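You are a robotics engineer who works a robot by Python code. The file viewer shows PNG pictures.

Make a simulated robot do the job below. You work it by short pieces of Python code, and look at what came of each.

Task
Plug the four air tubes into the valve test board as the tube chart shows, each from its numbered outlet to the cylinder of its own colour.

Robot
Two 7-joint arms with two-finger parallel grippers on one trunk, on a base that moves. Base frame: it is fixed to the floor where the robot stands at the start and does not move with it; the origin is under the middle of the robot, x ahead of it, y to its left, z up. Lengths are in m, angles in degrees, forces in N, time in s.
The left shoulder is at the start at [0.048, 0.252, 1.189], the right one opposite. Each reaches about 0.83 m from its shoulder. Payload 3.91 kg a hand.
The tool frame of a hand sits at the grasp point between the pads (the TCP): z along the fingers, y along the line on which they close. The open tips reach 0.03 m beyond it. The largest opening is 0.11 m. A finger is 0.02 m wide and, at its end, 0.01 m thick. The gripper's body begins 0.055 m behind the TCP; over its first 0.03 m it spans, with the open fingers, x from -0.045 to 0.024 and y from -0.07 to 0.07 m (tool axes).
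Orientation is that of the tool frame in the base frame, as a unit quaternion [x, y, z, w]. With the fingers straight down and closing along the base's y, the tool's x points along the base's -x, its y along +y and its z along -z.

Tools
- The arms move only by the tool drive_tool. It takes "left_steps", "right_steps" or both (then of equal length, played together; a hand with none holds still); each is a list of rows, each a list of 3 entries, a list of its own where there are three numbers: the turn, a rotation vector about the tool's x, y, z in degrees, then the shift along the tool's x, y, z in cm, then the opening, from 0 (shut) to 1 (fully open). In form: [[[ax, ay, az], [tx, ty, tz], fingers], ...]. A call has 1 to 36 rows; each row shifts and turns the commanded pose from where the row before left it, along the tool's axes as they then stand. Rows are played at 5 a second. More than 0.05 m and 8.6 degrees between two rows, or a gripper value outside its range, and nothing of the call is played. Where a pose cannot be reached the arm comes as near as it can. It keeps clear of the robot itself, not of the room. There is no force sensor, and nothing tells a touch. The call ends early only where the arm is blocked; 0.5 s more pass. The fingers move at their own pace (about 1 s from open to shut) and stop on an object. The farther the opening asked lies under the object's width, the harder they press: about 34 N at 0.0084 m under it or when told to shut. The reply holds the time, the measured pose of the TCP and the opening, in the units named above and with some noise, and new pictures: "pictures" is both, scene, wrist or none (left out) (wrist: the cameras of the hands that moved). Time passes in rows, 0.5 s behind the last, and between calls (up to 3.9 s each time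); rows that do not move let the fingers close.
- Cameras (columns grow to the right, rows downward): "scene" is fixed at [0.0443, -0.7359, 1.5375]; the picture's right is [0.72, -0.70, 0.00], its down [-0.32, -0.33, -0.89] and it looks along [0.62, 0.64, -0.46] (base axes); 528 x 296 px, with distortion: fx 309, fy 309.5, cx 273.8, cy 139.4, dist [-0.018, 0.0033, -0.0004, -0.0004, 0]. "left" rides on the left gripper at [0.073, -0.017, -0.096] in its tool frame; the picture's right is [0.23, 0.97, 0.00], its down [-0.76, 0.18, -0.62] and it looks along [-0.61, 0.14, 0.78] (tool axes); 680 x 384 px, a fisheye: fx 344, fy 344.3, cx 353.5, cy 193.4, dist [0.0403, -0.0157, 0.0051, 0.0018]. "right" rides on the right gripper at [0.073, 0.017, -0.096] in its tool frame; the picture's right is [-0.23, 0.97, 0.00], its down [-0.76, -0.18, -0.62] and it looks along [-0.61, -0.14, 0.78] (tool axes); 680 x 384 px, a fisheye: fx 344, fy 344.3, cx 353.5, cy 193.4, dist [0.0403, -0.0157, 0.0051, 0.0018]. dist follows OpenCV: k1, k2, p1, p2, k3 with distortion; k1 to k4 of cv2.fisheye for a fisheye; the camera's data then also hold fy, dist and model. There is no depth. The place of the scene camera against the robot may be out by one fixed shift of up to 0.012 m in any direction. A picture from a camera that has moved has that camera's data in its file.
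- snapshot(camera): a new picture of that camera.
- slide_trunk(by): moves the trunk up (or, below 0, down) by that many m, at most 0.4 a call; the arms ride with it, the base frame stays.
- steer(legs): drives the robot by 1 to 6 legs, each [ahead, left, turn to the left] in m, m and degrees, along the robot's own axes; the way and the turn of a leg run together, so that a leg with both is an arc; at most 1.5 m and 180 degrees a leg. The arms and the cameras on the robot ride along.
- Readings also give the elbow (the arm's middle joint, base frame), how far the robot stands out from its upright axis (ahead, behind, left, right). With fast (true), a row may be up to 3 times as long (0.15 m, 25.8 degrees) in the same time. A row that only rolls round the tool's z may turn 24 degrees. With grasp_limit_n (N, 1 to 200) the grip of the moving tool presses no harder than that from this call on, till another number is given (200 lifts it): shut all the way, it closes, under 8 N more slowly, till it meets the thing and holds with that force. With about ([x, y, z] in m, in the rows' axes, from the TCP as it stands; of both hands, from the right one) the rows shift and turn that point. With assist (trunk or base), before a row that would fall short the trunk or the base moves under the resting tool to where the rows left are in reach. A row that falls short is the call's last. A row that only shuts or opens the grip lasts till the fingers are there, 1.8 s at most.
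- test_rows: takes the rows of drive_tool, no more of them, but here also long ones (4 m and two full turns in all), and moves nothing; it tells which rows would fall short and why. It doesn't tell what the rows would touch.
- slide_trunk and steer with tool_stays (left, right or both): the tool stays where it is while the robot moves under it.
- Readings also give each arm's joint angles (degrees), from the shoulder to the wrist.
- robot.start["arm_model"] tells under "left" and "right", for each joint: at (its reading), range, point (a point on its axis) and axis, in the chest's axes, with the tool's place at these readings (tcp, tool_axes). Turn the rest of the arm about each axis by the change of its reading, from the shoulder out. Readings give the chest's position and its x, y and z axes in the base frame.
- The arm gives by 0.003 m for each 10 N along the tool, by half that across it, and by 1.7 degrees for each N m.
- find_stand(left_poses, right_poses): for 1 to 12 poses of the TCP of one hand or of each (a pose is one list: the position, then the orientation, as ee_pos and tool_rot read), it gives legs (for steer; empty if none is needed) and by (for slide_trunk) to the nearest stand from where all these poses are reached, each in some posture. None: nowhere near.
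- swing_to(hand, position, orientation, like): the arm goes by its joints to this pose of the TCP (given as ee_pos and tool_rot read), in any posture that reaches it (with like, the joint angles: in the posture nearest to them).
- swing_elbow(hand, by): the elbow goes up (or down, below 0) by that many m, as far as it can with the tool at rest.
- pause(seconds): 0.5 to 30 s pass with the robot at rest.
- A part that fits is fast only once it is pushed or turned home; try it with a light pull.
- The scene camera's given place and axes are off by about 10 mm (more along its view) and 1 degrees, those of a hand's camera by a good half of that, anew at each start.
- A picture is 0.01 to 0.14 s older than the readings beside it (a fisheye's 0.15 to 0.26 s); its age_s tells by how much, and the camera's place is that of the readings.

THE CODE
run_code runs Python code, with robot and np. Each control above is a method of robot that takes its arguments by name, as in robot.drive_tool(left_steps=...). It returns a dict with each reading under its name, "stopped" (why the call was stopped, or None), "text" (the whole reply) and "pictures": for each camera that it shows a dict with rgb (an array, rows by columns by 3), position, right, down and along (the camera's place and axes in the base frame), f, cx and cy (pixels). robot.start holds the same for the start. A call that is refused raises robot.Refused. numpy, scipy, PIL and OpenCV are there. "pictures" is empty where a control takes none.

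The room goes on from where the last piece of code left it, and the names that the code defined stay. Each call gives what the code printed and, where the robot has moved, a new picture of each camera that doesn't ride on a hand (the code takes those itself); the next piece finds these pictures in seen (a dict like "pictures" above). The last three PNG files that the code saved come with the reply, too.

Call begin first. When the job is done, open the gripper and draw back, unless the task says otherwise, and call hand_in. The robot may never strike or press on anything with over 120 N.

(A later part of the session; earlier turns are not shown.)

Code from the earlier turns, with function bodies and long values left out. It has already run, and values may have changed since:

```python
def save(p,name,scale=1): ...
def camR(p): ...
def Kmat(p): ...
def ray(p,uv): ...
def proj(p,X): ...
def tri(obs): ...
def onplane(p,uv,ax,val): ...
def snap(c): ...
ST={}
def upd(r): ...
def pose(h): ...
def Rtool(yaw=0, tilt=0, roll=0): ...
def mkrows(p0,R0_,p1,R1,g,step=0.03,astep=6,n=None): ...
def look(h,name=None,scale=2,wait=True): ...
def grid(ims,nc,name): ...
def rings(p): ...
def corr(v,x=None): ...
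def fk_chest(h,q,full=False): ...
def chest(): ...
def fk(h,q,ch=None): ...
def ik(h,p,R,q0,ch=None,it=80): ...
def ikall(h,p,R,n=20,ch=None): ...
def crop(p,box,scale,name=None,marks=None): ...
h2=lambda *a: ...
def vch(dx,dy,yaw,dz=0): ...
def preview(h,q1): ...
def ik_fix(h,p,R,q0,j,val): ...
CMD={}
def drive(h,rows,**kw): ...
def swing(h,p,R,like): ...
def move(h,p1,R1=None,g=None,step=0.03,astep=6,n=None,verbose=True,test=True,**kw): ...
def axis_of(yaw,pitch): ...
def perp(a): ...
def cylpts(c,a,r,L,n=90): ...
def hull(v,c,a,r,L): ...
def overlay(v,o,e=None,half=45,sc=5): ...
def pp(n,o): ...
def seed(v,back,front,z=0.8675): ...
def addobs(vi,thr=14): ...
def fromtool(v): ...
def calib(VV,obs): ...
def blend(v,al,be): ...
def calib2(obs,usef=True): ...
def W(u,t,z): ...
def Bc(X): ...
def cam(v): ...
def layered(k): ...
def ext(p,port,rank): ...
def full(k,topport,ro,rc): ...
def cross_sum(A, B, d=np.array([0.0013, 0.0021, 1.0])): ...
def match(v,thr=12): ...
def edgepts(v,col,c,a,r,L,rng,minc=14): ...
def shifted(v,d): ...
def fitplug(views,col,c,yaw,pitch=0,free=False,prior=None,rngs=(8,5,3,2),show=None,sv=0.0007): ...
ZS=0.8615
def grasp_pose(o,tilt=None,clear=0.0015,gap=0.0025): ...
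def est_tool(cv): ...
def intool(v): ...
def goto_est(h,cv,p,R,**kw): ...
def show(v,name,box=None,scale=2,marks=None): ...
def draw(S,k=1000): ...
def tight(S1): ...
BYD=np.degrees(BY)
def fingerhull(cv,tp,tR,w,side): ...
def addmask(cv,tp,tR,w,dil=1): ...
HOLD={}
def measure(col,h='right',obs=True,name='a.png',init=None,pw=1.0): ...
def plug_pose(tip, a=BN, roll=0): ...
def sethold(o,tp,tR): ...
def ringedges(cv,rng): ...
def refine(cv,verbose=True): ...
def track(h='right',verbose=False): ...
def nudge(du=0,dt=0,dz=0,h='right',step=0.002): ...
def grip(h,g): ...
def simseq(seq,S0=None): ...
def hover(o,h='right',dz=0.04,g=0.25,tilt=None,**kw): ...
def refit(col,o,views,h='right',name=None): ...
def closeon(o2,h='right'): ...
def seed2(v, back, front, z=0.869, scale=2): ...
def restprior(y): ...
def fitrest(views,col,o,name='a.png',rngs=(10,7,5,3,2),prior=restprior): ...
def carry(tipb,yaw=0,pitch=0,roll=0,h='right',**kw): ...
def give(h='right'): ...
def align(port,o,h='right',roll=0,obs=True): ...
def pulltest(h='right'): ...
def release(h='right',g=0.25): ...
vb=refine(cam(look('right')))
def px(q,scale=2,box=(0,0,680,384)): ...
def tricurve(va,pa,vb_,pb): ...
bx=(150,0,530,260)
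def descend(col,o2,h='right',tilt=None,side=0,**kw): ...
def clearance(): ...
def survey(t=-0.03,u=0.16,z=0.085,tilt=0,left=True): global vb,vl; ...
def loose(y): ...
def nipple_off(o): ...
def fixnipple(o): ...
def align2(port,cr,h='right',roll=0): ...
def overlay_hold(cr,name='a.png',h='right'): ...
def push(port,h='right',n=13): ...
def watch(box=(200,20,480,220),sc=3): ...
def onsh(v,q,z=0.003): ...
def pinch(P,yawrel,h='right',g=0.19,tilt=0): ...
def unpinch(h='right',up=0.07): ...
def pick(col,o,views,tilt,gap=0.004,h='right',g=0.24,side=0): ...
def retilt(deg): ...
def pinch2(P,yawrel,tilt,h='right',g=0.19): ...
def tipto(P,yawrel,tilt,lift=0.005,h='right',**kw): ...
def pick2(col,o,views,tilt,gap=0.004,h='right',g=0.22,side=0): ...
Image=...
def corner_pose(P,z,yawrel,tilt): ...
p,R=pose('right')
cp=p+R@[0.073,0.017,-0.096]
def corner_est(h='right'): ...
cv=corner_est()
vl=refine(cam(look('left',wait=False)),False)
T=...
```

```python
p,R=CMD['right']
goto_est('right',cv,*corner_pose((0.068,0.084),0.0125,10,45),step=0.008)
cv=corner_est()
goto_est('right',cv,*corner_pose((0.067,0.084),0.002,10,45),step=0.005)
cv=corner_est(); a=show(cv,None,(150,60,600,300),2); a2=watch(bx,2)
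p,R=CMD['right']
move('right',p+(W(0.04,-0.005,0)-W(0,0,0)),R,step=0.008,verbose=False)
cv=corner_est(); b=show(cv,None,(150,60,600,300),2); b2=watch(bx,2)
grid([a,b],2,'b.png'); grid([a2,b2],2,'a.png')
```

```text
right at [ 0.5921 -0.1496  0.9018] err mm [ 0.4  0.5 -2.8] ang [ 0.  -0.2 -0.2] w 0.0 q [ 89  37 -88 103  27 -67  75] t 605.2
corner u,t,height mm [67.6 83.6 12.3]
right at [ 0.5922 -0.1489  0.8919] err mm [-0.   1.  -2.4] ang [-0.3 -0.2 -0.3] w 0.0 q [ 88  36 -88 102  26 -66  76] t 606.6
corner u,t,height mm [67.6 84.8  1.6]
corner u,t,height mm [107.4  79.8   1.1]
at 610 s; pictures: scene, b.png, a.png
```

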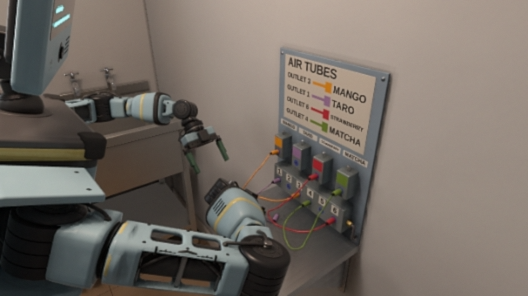

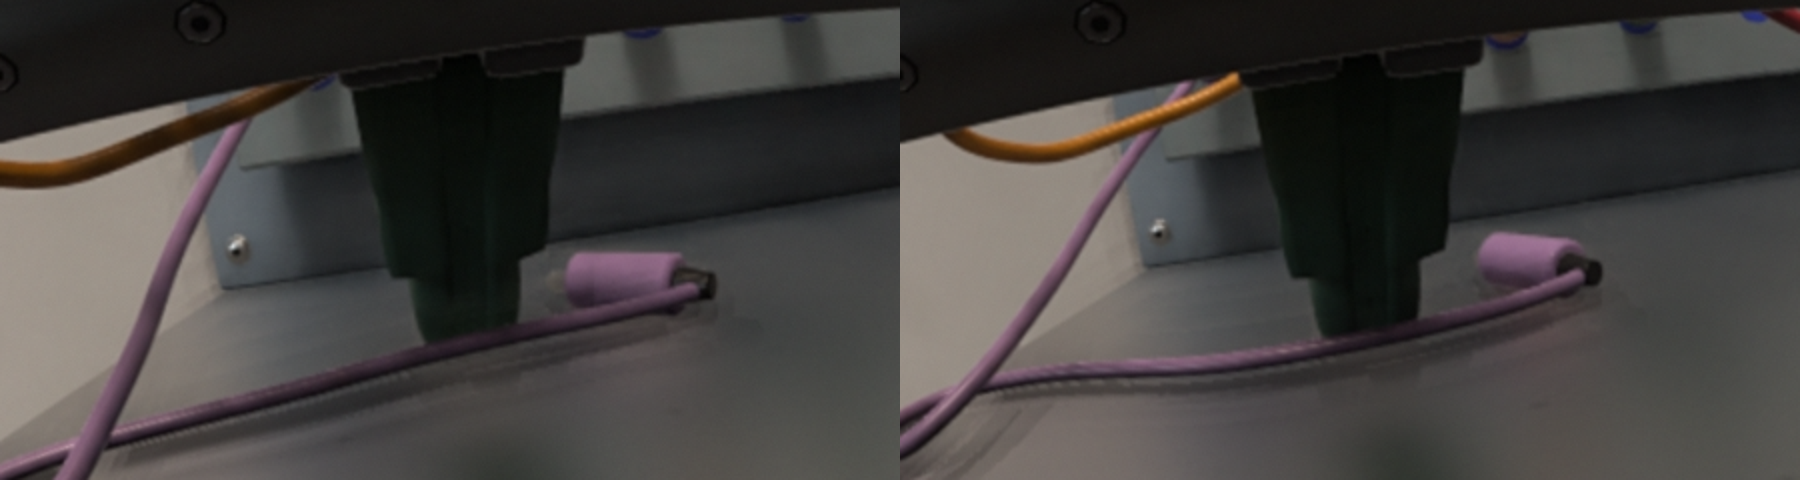

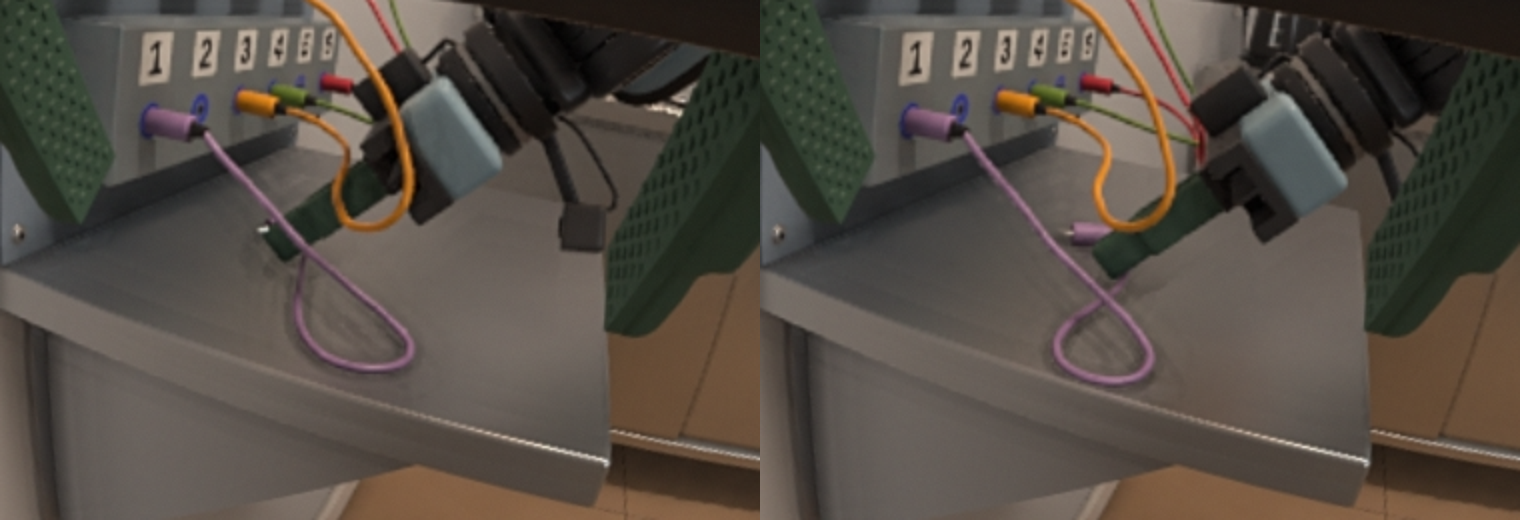

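```python
goto_est('right',cv,*corner_pose((0.15,0.068),0.002,10,38),step=0.008)
cv=corner_est(); a=show(cv,None,(150,60,600,300),2); a2=watch(bx,2)
goto_est('right',cv,*corner_pose((0.195,0.062),0.0018,10,30),step=0.008)
cv=corner_est(); b=show(cv,None,(150,60,600,300),2); b2=watch(bx,2)
grid([a,b],2,'b.png'); grid([a2,b2],2,'a.png')
```

```text
right at [ 0.511  -0.1568  0.8935] err mm [-0.7  0.5 -3.2] ang [ 0.1 -0.  -0.1] w 0.0 q [ 87  42 -89 117  30 -75  79] t 611.7
corner u,t,height mm [150.9  68.3   1.5]
right at [ 0.4704 -0.1583  0.8943] err mm [-1.  -0.1 -3.8] ang [ 0.1 -0.1  0.1] w 0.0 q [ 87  43 -88 122  38 -80  78] t 614.4
corner u,t,height mm [195.2  61.    1.6]
at 615 s; pictures: scene, b.png, a.png
```

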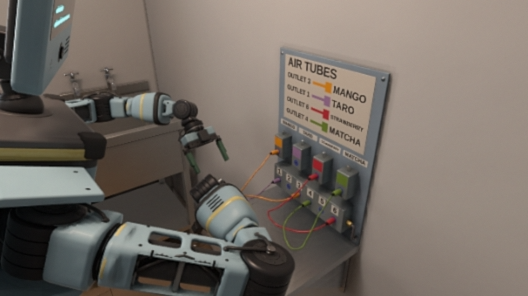

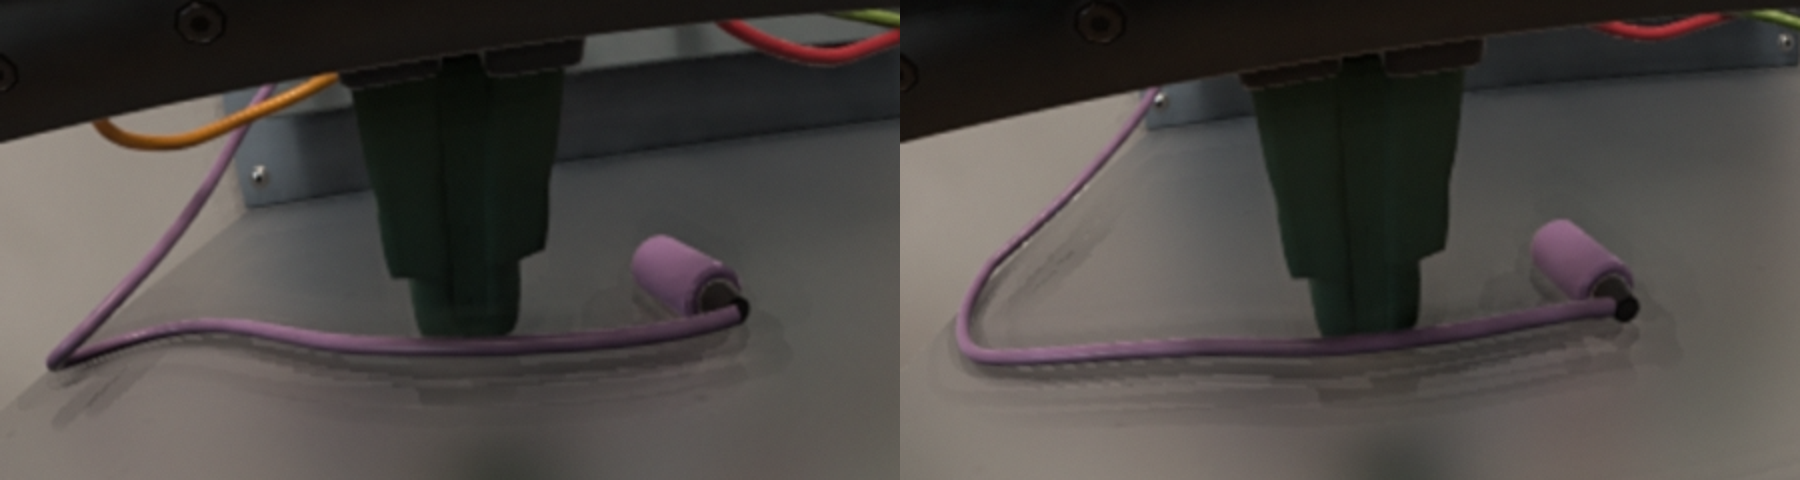

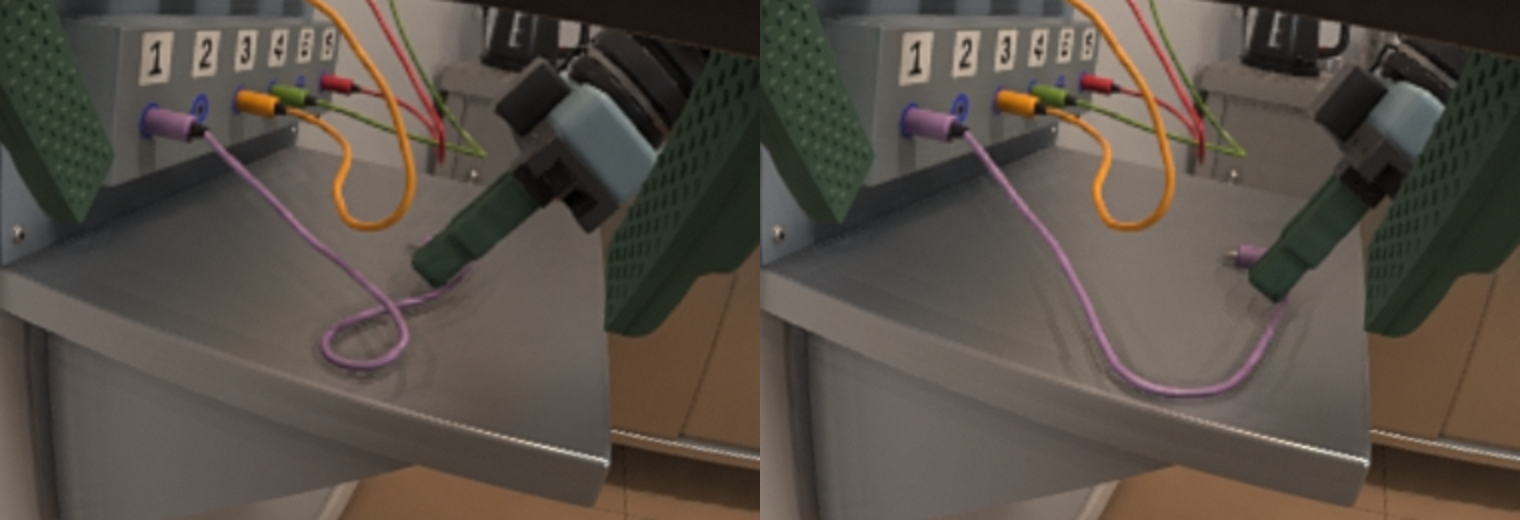

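```python
p,R=CMD['right']
move('right',p+(W(-0.008,0,0.003)-W(0,0,0)),R,step=0.006,verbose=False)
p,R=CMD['right']
move('right',p+(W(0.0,0,0.03)-W(0,0,0)),R,step=0.01,verbose=False)
move('right',W(0.215,0.05,0.03),Rtool(BYD+10,20),step=0.015,verbose=False)
move('left',W(0.19,0.29,0.05),Rtool(-88,38),step=0.02,verbose=False)
survey(t=0.04,u=0.21,z=0.05,tilt=5,left=False); show(vl,'a.png',bx,3)
```

```text
at 622 s; pictures: scene, b.png, a.png
```

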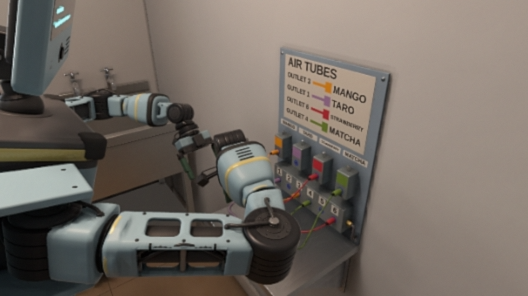

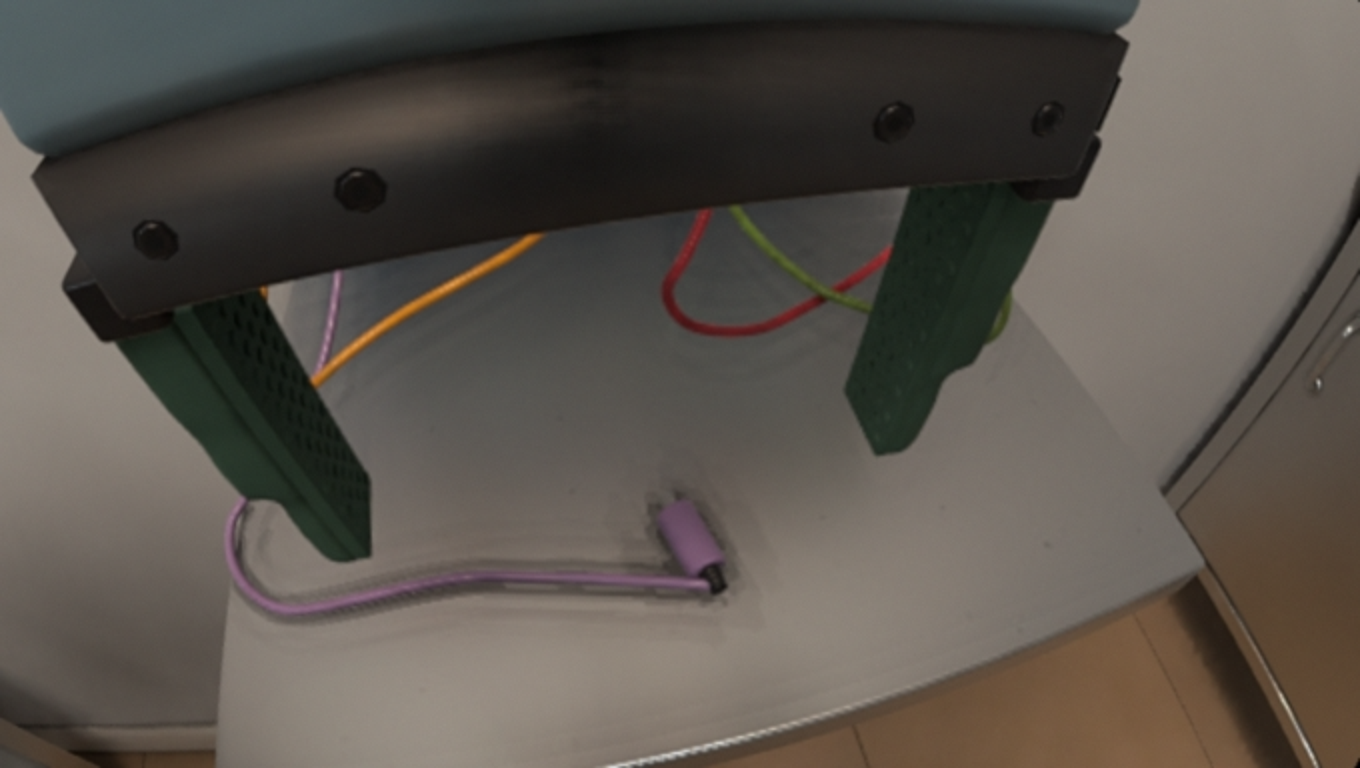

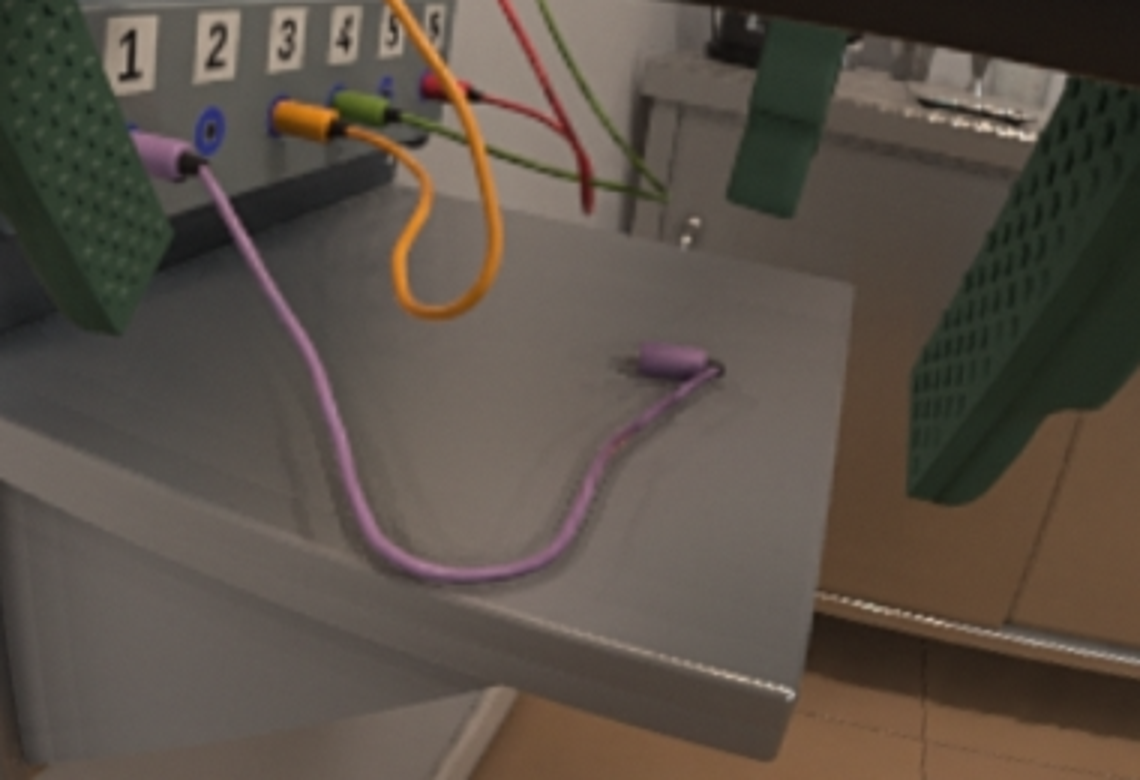

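```python
o=fitrest([vb,vl],'P',seed2(vb,(705,562),(677,507)))
print(o['yaw']-BYD)
gp,gR=grasp_pose(o,tilt=22,gap=0.004)
for q in [(712,585),(680,583),(650,582),(620,580)]:
    X=onplane(vb,px(q),2,ZS+0.007); print(q,Bc(X),'in tool',(gR.T@(X-gp)*1000).round(1))
```

```text
fit [ 0.4878 -0.206   0.8685] yaw 5.3 pitch -1.2 r 0.0067 L 0.0255 [58, 25] 0.15
  shifts [-0.1 -0.4  0.3  0.3] board [ 0.1789  0.0145 -0.0679]
11.732099290888204
(712, 585) [ 0.1969  0.012  -0.0679] in tool [15.6  1.2 21.8]
(680, 583) [ 0.1936  0.022  -0.0679] in tool [10.8 10.3 23.8]
(650, 582) [ 0.1909  0.0316 -0.0679] in tool [ 6.5 19.1 25.5]
(620, 580) [ 0.1879  0.0411 -0.0679] in tool [ 2.  27.8 27.3]
at 622 s; pictures: a.png
```

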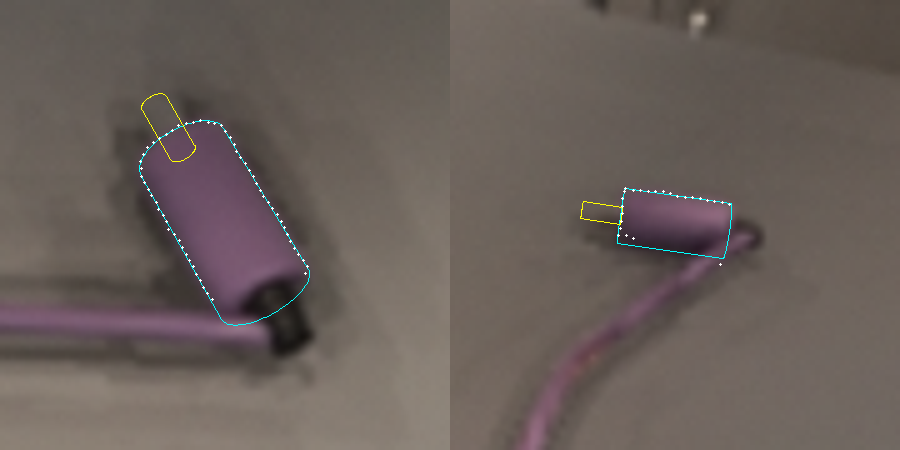

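```python
oa=dict(o); oa['yaw']=o['yaw']-25; oa['pitch']=0.; oa['a']=axis_of(np.radians(oa['yaw']),0.)
grip('right',0.31)
gp,gR=grasp_pose(oa,tilt=22,gap=0.001,clear=0.0015)
for q in [(712,585),(680,583),(650,582),(620,580),(590,579)]:
    X=onplane(vb,px(q),2,ZS+0.007); print(q,'in tool',(gR.T@(X-gp)*1000).round(1))
move('right',gp+[0,0,0.07],gR,verbose=False); move('right',gp+[0,0,0.03],gR,step=0.012,verbose=False)
cv=refine(cam(look('right')),False)
o3=fitrest([cv,vb,vl],'P',o,name=None,rngs=(6,4,2))
oa['c']=o3['c']; gp,gR=grasp_pose(oa,tilt=22,gap=0.001,clear=0.0018)
goto_est('right',o3['cv'],gp,gR,step=0.01)
cv=corner_est(); a=show(cv,None,(240,60,480,240),3)
grip('right',0.21); grip('right',0.13); b=show(cam(look('right')),None,(240,60,480,240),3); print(ST['right_width'])
grid([a,b],2,'b.png')
```

```text
(712, 585) in tool [17.3 -6.6 21.1]
(680, 583) in tool [16.4  4.  21.5]
(650, 582) in tool [16.1 13.9 21.6]
(620, 580) in tool [15.4 23.8 21.9]
(590, 579) in tool [15.2 33.8 22. ]
fit [ 0.4873 -0.2053  0.8687] yaw 6.2 pitch 0.7 r 0.0067 L 0.0255 [80, 59, 27] 0.14
  shifts [-0.3  0.4  0.4 -0.9  0.1  0.1] board [ 0.1796  0.0152 -0.0677]
right at [ 0.478  -0.2006  0.8928] err mm [ 0.1  1.7 -5.1] ang [0.  0.2 0. ] w 0.0339 q [ 89  44 -86 116  49 -88  93] t 627.0
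corner u,t,height mm [187.1  17.5   0.7]
0.0176
at 629 s; pictures: scene, b.png
```

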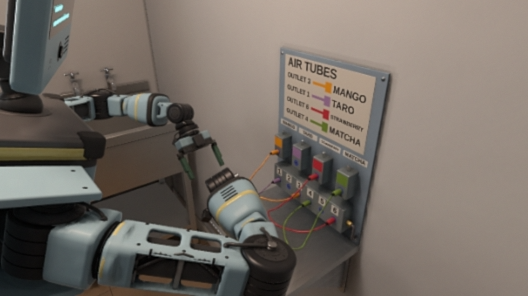

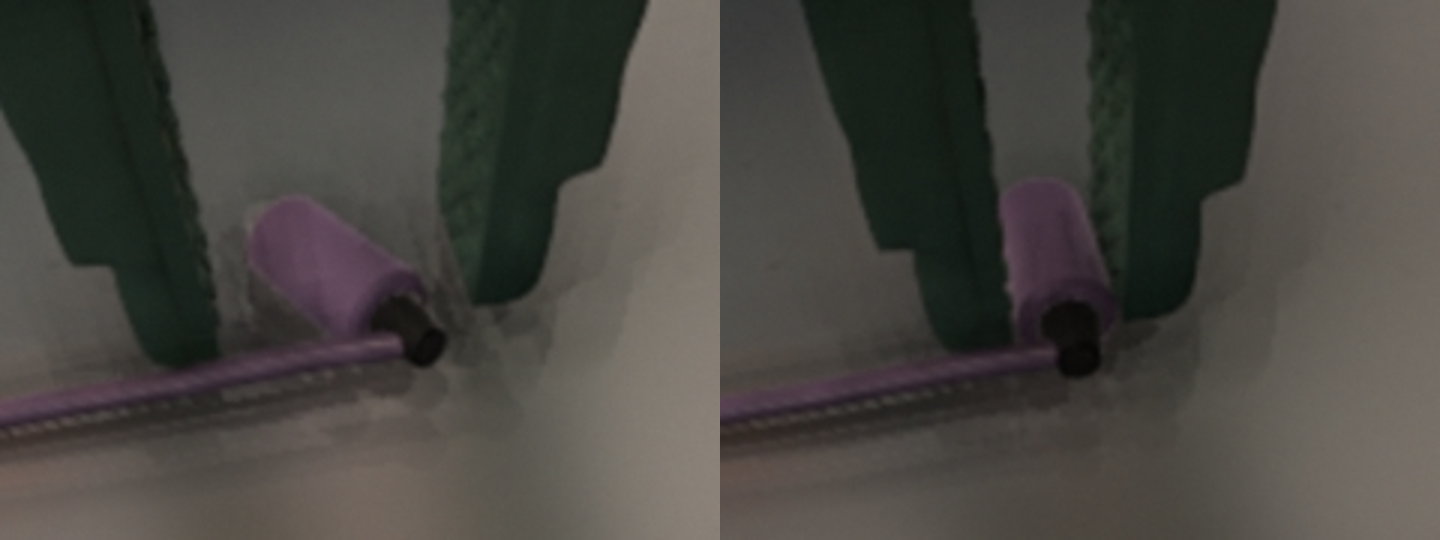

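```python
grip('right',0.21); upd(robot.pause(seconds=0.5))
cv=refine(cam(look('right')),False)
o4=fitrest([cv],'P',oa,name='b.png',rngs=(8,6,4,2))
tp,tR=est_tool(o4['cv']); print('in tool',(tR.T@(o4['c']-tp)*1000).round(1),'yaw vs hand',o4['yaw']-oa['yaw'])
gp,gR=grasp_pose(o4,tilt=22,gap=0.004,clear=0.001); print('shift needed',(Bc(gp)-Bc(tp))*1000)
```

```text
fit [ 0.4867 -0.2043  0.8698] yaw -20.5 pitch -3.6 r 0.0067 L 0.0255 [77] 0.2
  shifts [-0.1 -0.7] board [ 0.1802  0.0161 -0.0667]
in tool [ 0.3  0.2 25.2] yaw vs hand -0.793161816272395
shift needed [2.4271 0.9608 0.8252]
at 631 s; pictures: scene, b.png
```

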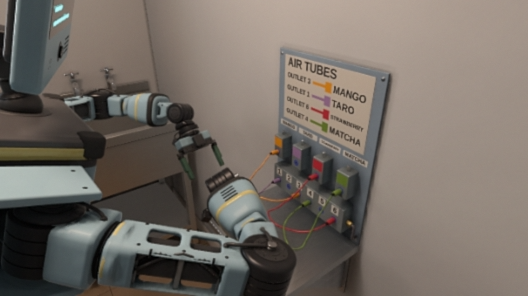

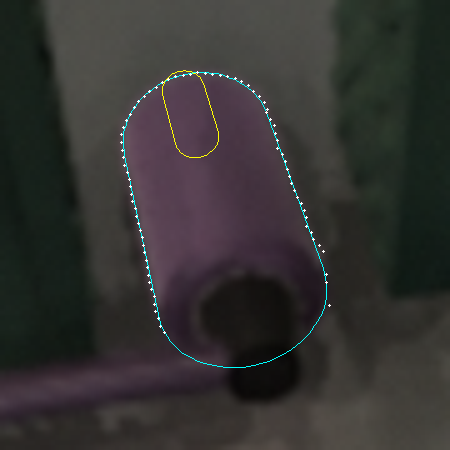

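```python
p,R=CMD['right']; move('right',p-oa['a']*0.0015,R,verbose=False)
cv=corner_est(); tp,tR=est_tool(cv)
o5=dict(o4); d=o4['c']-cv['position']; d/=np.linalg.norm(d); o5['c']=o4['c']+d*((0.8686-o4['c'][2])/d[2]); o5['a']=oa['a']; o5['pitch']=0.; o5['yaw']=oa['yaw']
sethold(o5,tp,tR); b=closeon(o5,'right'); HOLD['col']='P'; print(HOLD,clearance())
p,R=CMD['right']; move('right',p+[0,0,0.012],R,step=0.005,verbose=False)
carry((0.175,0.03,-0.02),-5,verbose=False)
grid([b],1,'b.png'); show(cam(look('left')),'a.png',bx,3)
```

```text
corner u,t,height mm [188.5  17.3   1.8]
width 0.0123
{'c': array([-0.0011,  0.    ,  0.0287]), 'a': array([-0.928 ,  0.    ,  0.3726]), 'col': 'P'} 4.2300826168944035
at 636 s; pictures: scene, b.png, a.png
```

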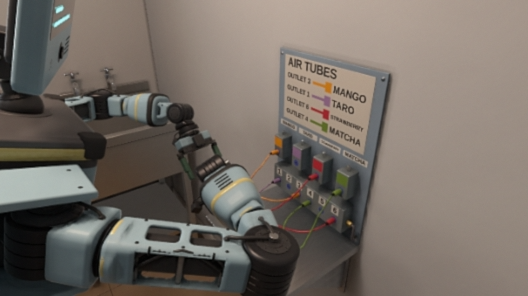

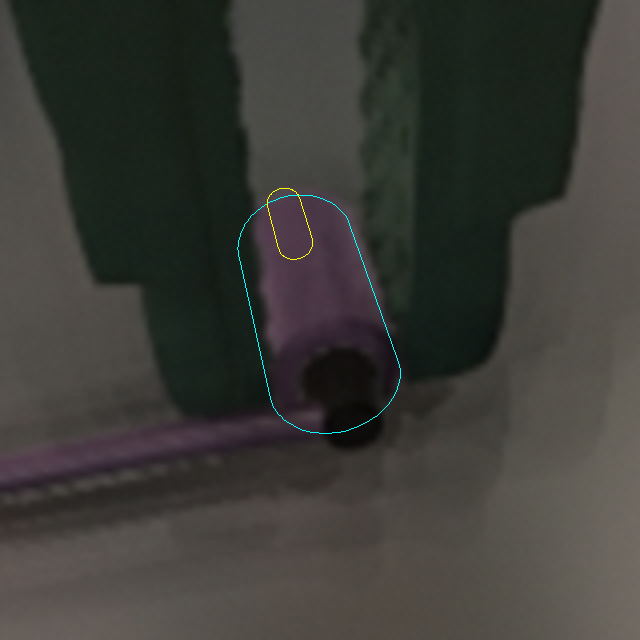

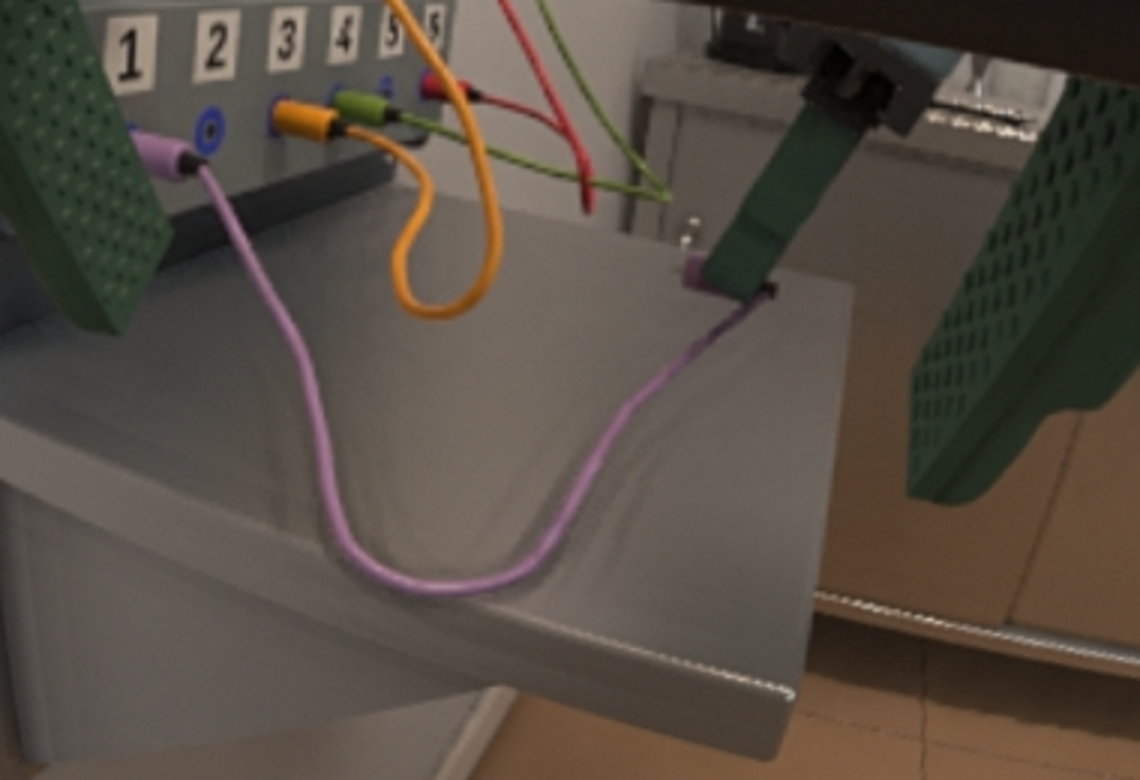

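```python
move('left',W(0.17,0.31,0.135),Rtool(-85,45),step=0.02,verbose=False)
carry((0.165,0.04,0.05),0,verbose=False)
carry((0.11,0.045,0.10),0,verbose=False)
carry((0.055,0.045,0.103),0)
move('left',W(0.125,0.235,0.145),Rtool(-84,48),step=0.02)
o=measure('P'); fixnipple(o); print('clearance',clearance())
show(cam(look('left')),'b.png')
```

```text
right at [ 0.5811 -0.186   1.0636] err mm [ 0.5 -0.1 -2.1] ang [ 0.  -0.2 -0.3] w 0.0123 q [108  36 -77  97  68 -92  65] t 641.9
left at [0.5652 0.0054 1.0807] err mm [-1.  -1.6 -0.7] ang [ 0.  -0.1  0.1] w 0.1101 q [105  28 -78  85 108 -57 -34] t 643.4
right rings ['cG', 'cO', 'cP', 'cR', 'o1', 'o2', 'o4', 'o5', 'o6'] mad 0.22 [0.25 0.02 0.02] [-0.3  0.9  0.8  0.2]
left rings ['cO', 'cP', 'o1', 'o2', 'o5'] mad 0.28 [-0.09  0.22 -0.04] [-2.3 -0.1  0.2  0.4]
in tool c [-3.2 -0.2 31.1] rel tilt 19.1 side 0.3 | tip board mm [ 52.1  44.1 100.9] yaw 0.0 pitch 2.7 [50, 11] 0.28
nipple off mm -0.77 contrast 45
  tip [ 51.   44.  100.2] in tool [-3.9 -0.3 32.2] clearance 7.8
clearance 7.827289035117469
at 644 s; pictures: scene, a.png, b.png
```

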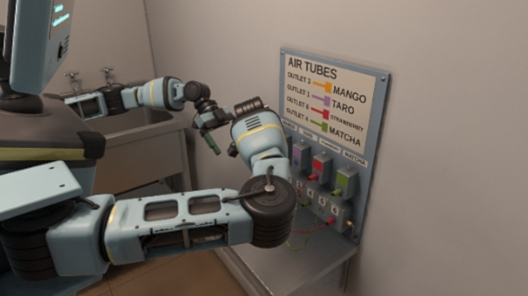

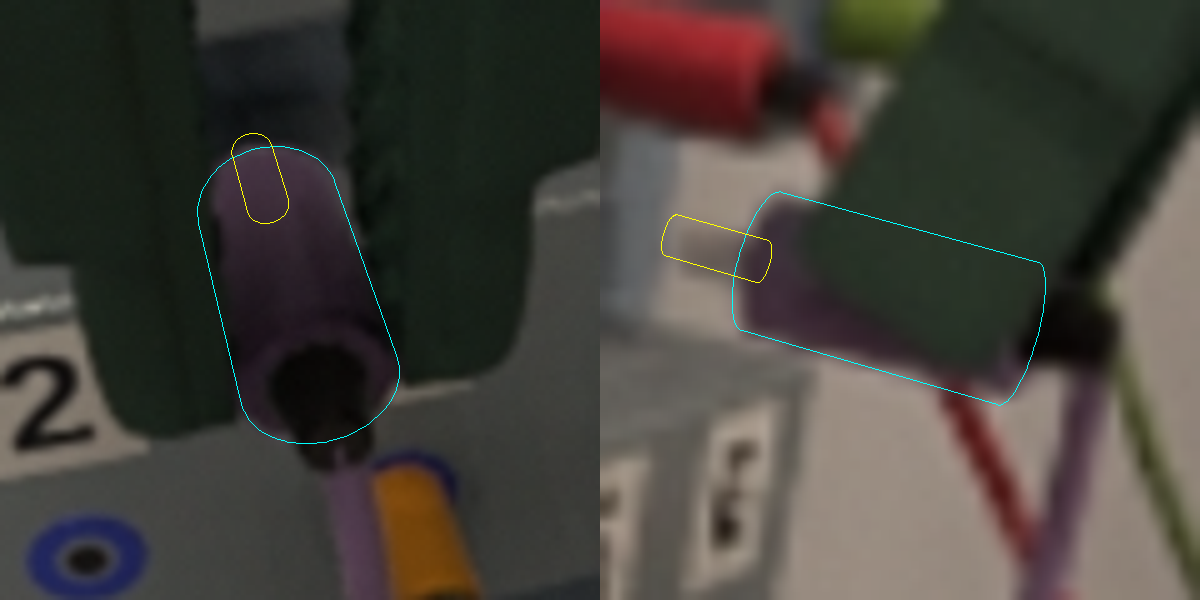

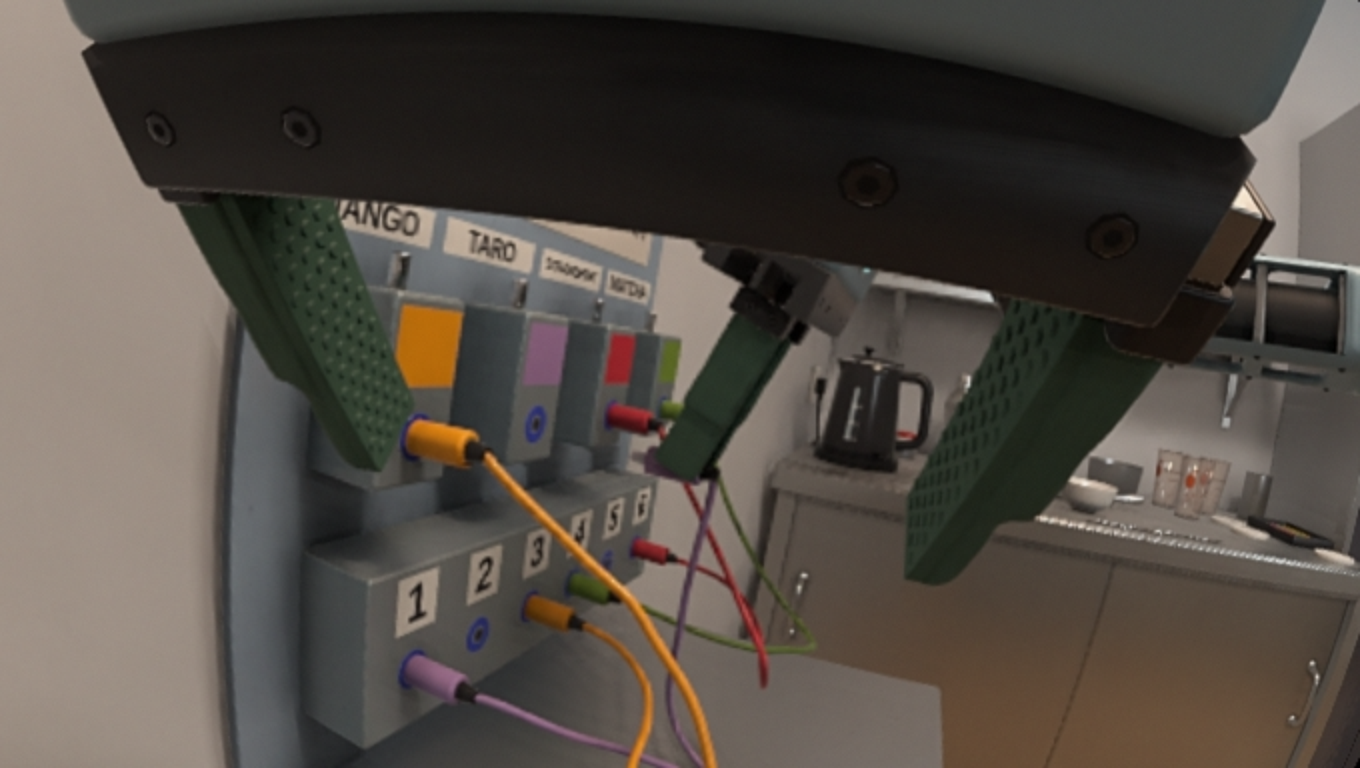

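```python
HOLD['c']=np.array([-0.003,-0.0002,0.0308]); retilt(21)
carry((0.075,0.045,0.112),0,verbose=False)
o=measure('P'); fixnipple(o); print('clearance',clearance())
v=o['views'][1]; q=proj(v,o['c'][None])[0]
x,y=int(q[0]),int(q[1]); im=v['rgb'][y-30:y+30,x-30:x+30][::-1,::-1]
Image.fromarray(np.clip(im.astype(float)*1.5,0,255).astype(np.uint8)).resize((720,720),Image.BICUBIC).save('b.png')
```

```text
right rings ['cG', 'cO', 'cP', 'cR', 'o1', 'o2', 'o4', 'o5', 'o6'] mad 0.25 [0.26 0.03 0.05] [-0.5  1.2  0.8  0.3]
left rings ['cO', 'cP', 'cR', 'o1', 'o2', 'o5'] mad 0.33 [-0.16  0.12  0.  ] [-2.  -0.3 -0.1  0.5]
in tool c [-2.5 -0.1 30.1] rel tilt 20.5 side 0.1 | tip board mm [ 75.2  44.4 109.7] yaw 0.3 pitch 0.7 [52, 23] 0.27
nipple off mm -0.89 contrast 63
  tip [ 74.1  44.3 108.8] in tool [-3.3 -0.2 31.3] clearance 7.1
clearance 7.133424414376331
at 646 s; pictures: scene, a.png, b.png
```

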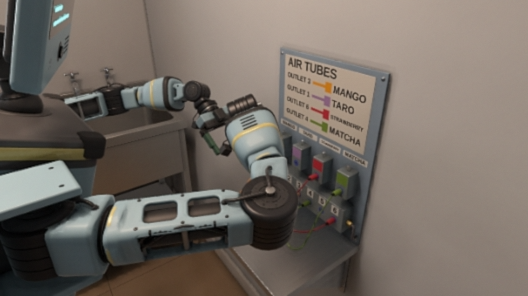

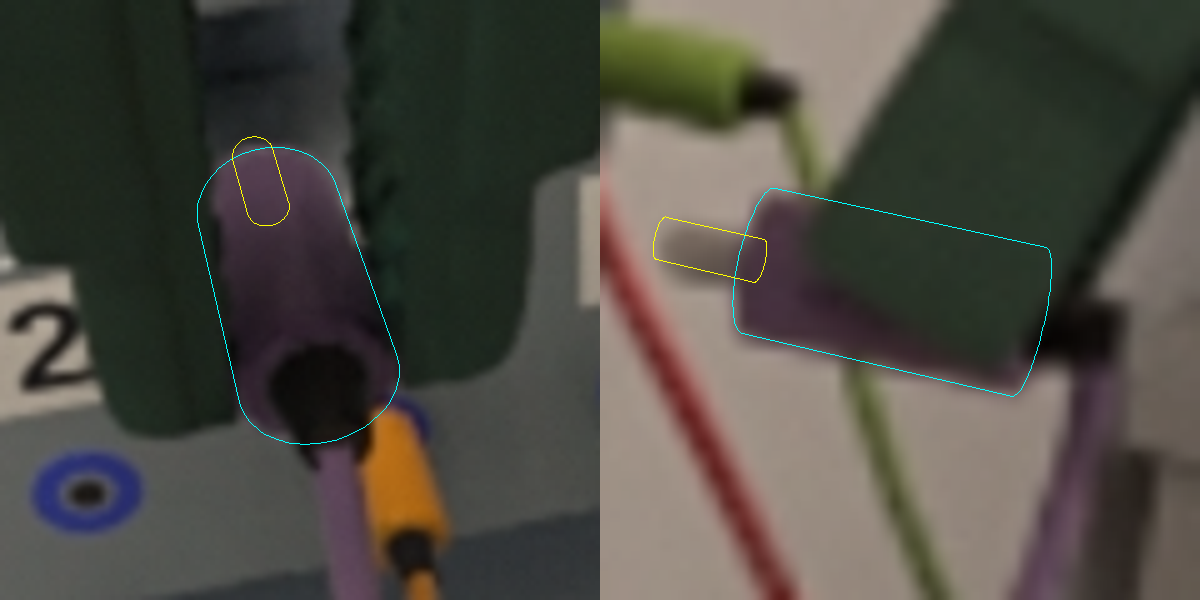

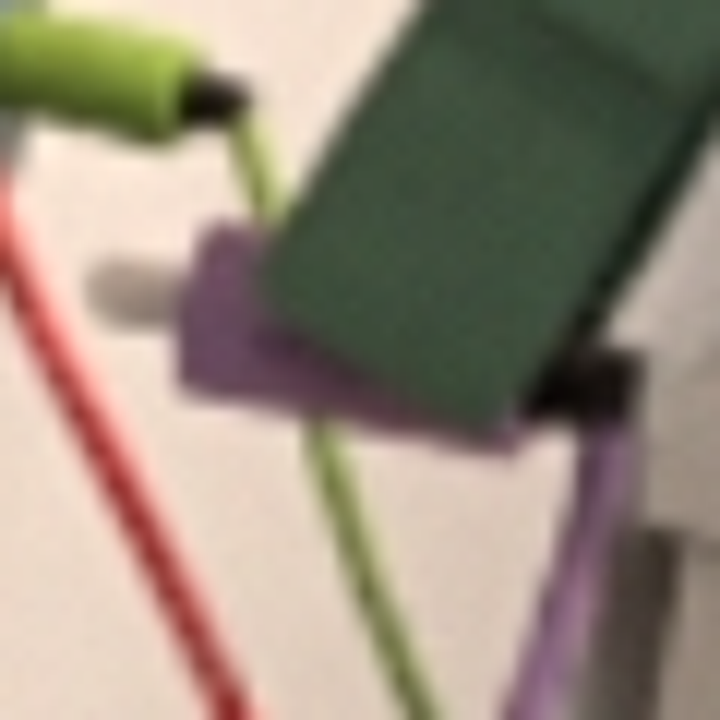

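```python
HOLD['c']=np.array([-0.0029,-0.00015,0.0307]); retilt(21.5)
carry((0.04,0.045,0.106),0,verbose=False)
carry((0.014,0.045,0.106),0,verbose=False)
cr,b=track()
cr=align2('cP',cr); overlay_hold(cr)
```

```text
tip cam [ 13.5  44.3 103. ] cmd [ 14.  45. 106.] meas-cmd [-0.5 -1.2 -3.9] pitch 0.2 w 0.0123
tip cam [  6.3  45.4 104.7] cmd [  5.5  45.7 108. ] meas-cmd [ 1.1 -0.5 -3.6] pitch -0.1 w 0.0123
tip cam [  1.5  44.7 105.1] cmd [  1.2  45.4 108.3] meas-cmd [ 0.  -1.1 -3.6] pitch -0.2 w 0.0123
at 652 s; pictures: scene, a.png
```

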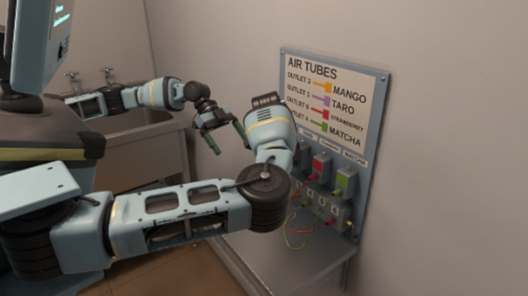

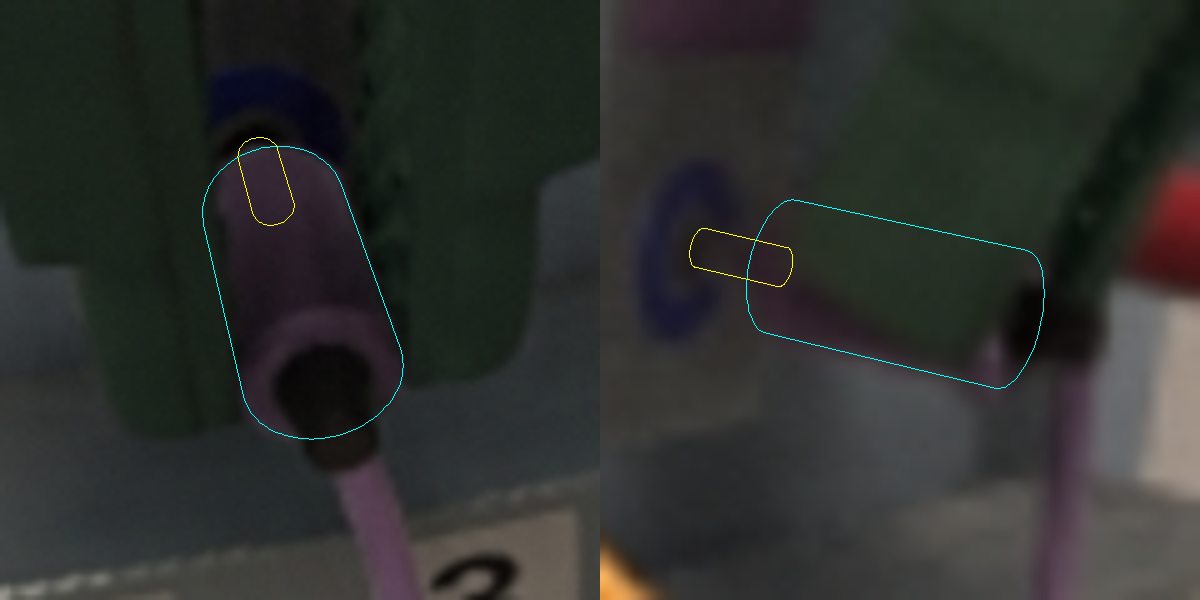

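```python
ok,cr=push('cP'); print(ok); overlay_hold(cr)
```

```text
tip cam [ -0.6  44.7 105.1] cmd [ -0.8  45.4 108.3] meas-cmd [ 0.2 -0.8 -2.9] pitch -0.4 w 0.0123
tip cam [ -2.   44.7 105.1] cmd [ -2.8  45.4 108.3] meas-cmd [ 1.7 -1.4 -2.9] pitch -0.4 w 0.0123
tip cam [ -3.1  44.7 105.1] cmd [ -4.8  45.4 108.3] meas-cmd [ 2.7 -0.6 -3.3] pitch -0.5 w 0.0123
tip cam [ -4.3  44.8 105.1] cmd [ -6.8  45.4 108.3] meas-cmd [ 2.9 -0.3 -3.7] pitch -0.7 w 0.0123
tip cam [ -5.   44.7 105.1] cmd [ -8.8  45.4 108.3] meas-cmd [ 4.3  0.4 -3.8] pitch -0.8 w 0.0123
tip cam [ -7.7  44.8 105. ] cmd [-10.8  45.4 108.3] meas-cmd [ 3.   0.1 -4. ] pitch -0.8 w 0.0123
tip cam [ -9.2  44.7 105. ] cmd [-12.8  45.4 108.3] meas-cmd [ 3.8 -0.2 -3.7] pitch -0.8 w 0.0123
tip cam [ -9.8  44.7 105. ] cmd [-14.8  45.4 108.3] meas-cmd [ 5.7 -0.9 -3.8] pitch -1.1 w 0.0123
tip cam [ -9.8  44.7 105. ] cmd [-16.8  45.4 108.3] meas-cmd [ 7.7 -1.  -3.8] pitch -1.2 w 0.0123
True
at 662 s; pictures: scene, a.png
```

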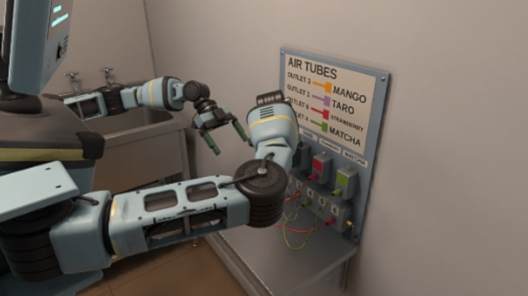

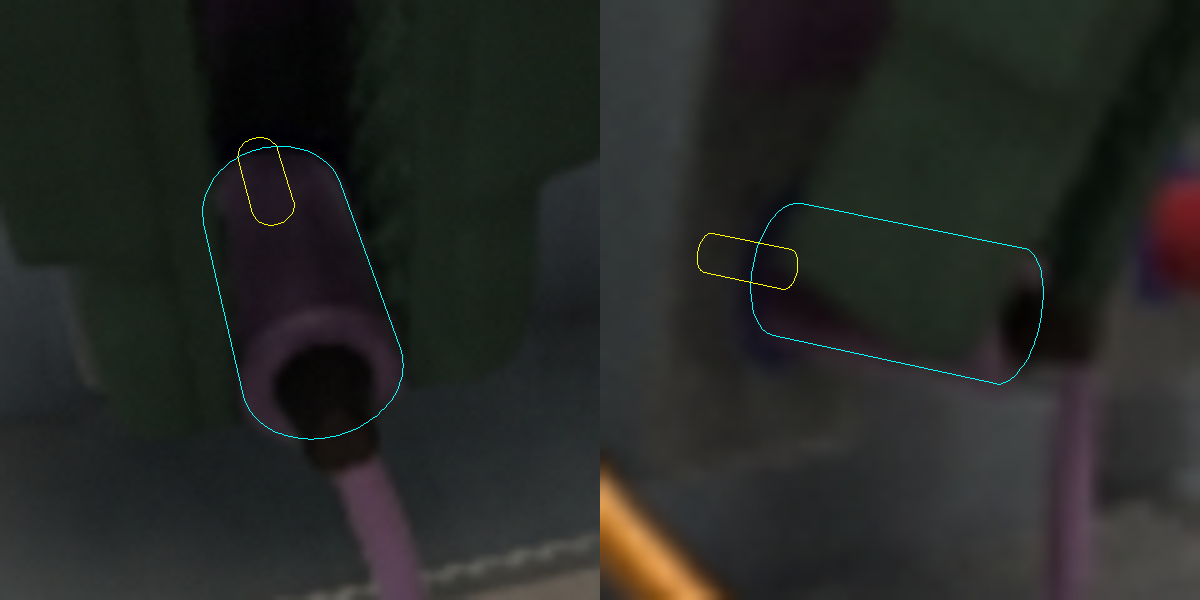

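```python
okp=pulltest(); print(okp)
assert okp
release()
p,R=CMD['right']
move('right',W(0.17,0.03,0.17),R,step=0.015,verbose=False)
grip('right',1.0)
move('right',W(0.21,-0.02,0.14),Rtool(BYD,45),step=0.02,verbose=False)
move('left',W(0.15,0.29,0.125),Rtool(-80,45),step=0.02,verbose=False)
vb=refine(cam(look('right'))); vl=refine(cam(look('left',wait=False)))
show(vb,'b.png'); show(vl,'a.png')
```

```text
tip cam [ -9.8  44.7 105.1] cmd [ -9.6  45.4 108.3] meas-cmd [ 0.5 -1.  -3.7] pitch -0.2 w 0.0123
tip cam [ -9.8  44.7 105.1] cmd [ -7.   45.4 108.3] meas-cmd [-1.5 -0.9 -5.2] pitch 0.1 w 0.0123
moved under pull mm 0.02 give -1.5
True
right rings ['cG', 'cP', 'cR', 'o1', 'o2', 'o3', 'o4', 'o5', 'o6'] mad 0.22 [0.2  0.13 0.15] [-0.9  0.4  0.6  0.6]
left rings ['cO', 'cP', 'o1', 'o2'] mad 0.24 [-0.23 -0.05 -0.01] [-1.6 -0.3 -0.4  0.6]
at 673 s; pictures: scene, b.png, a.png
```

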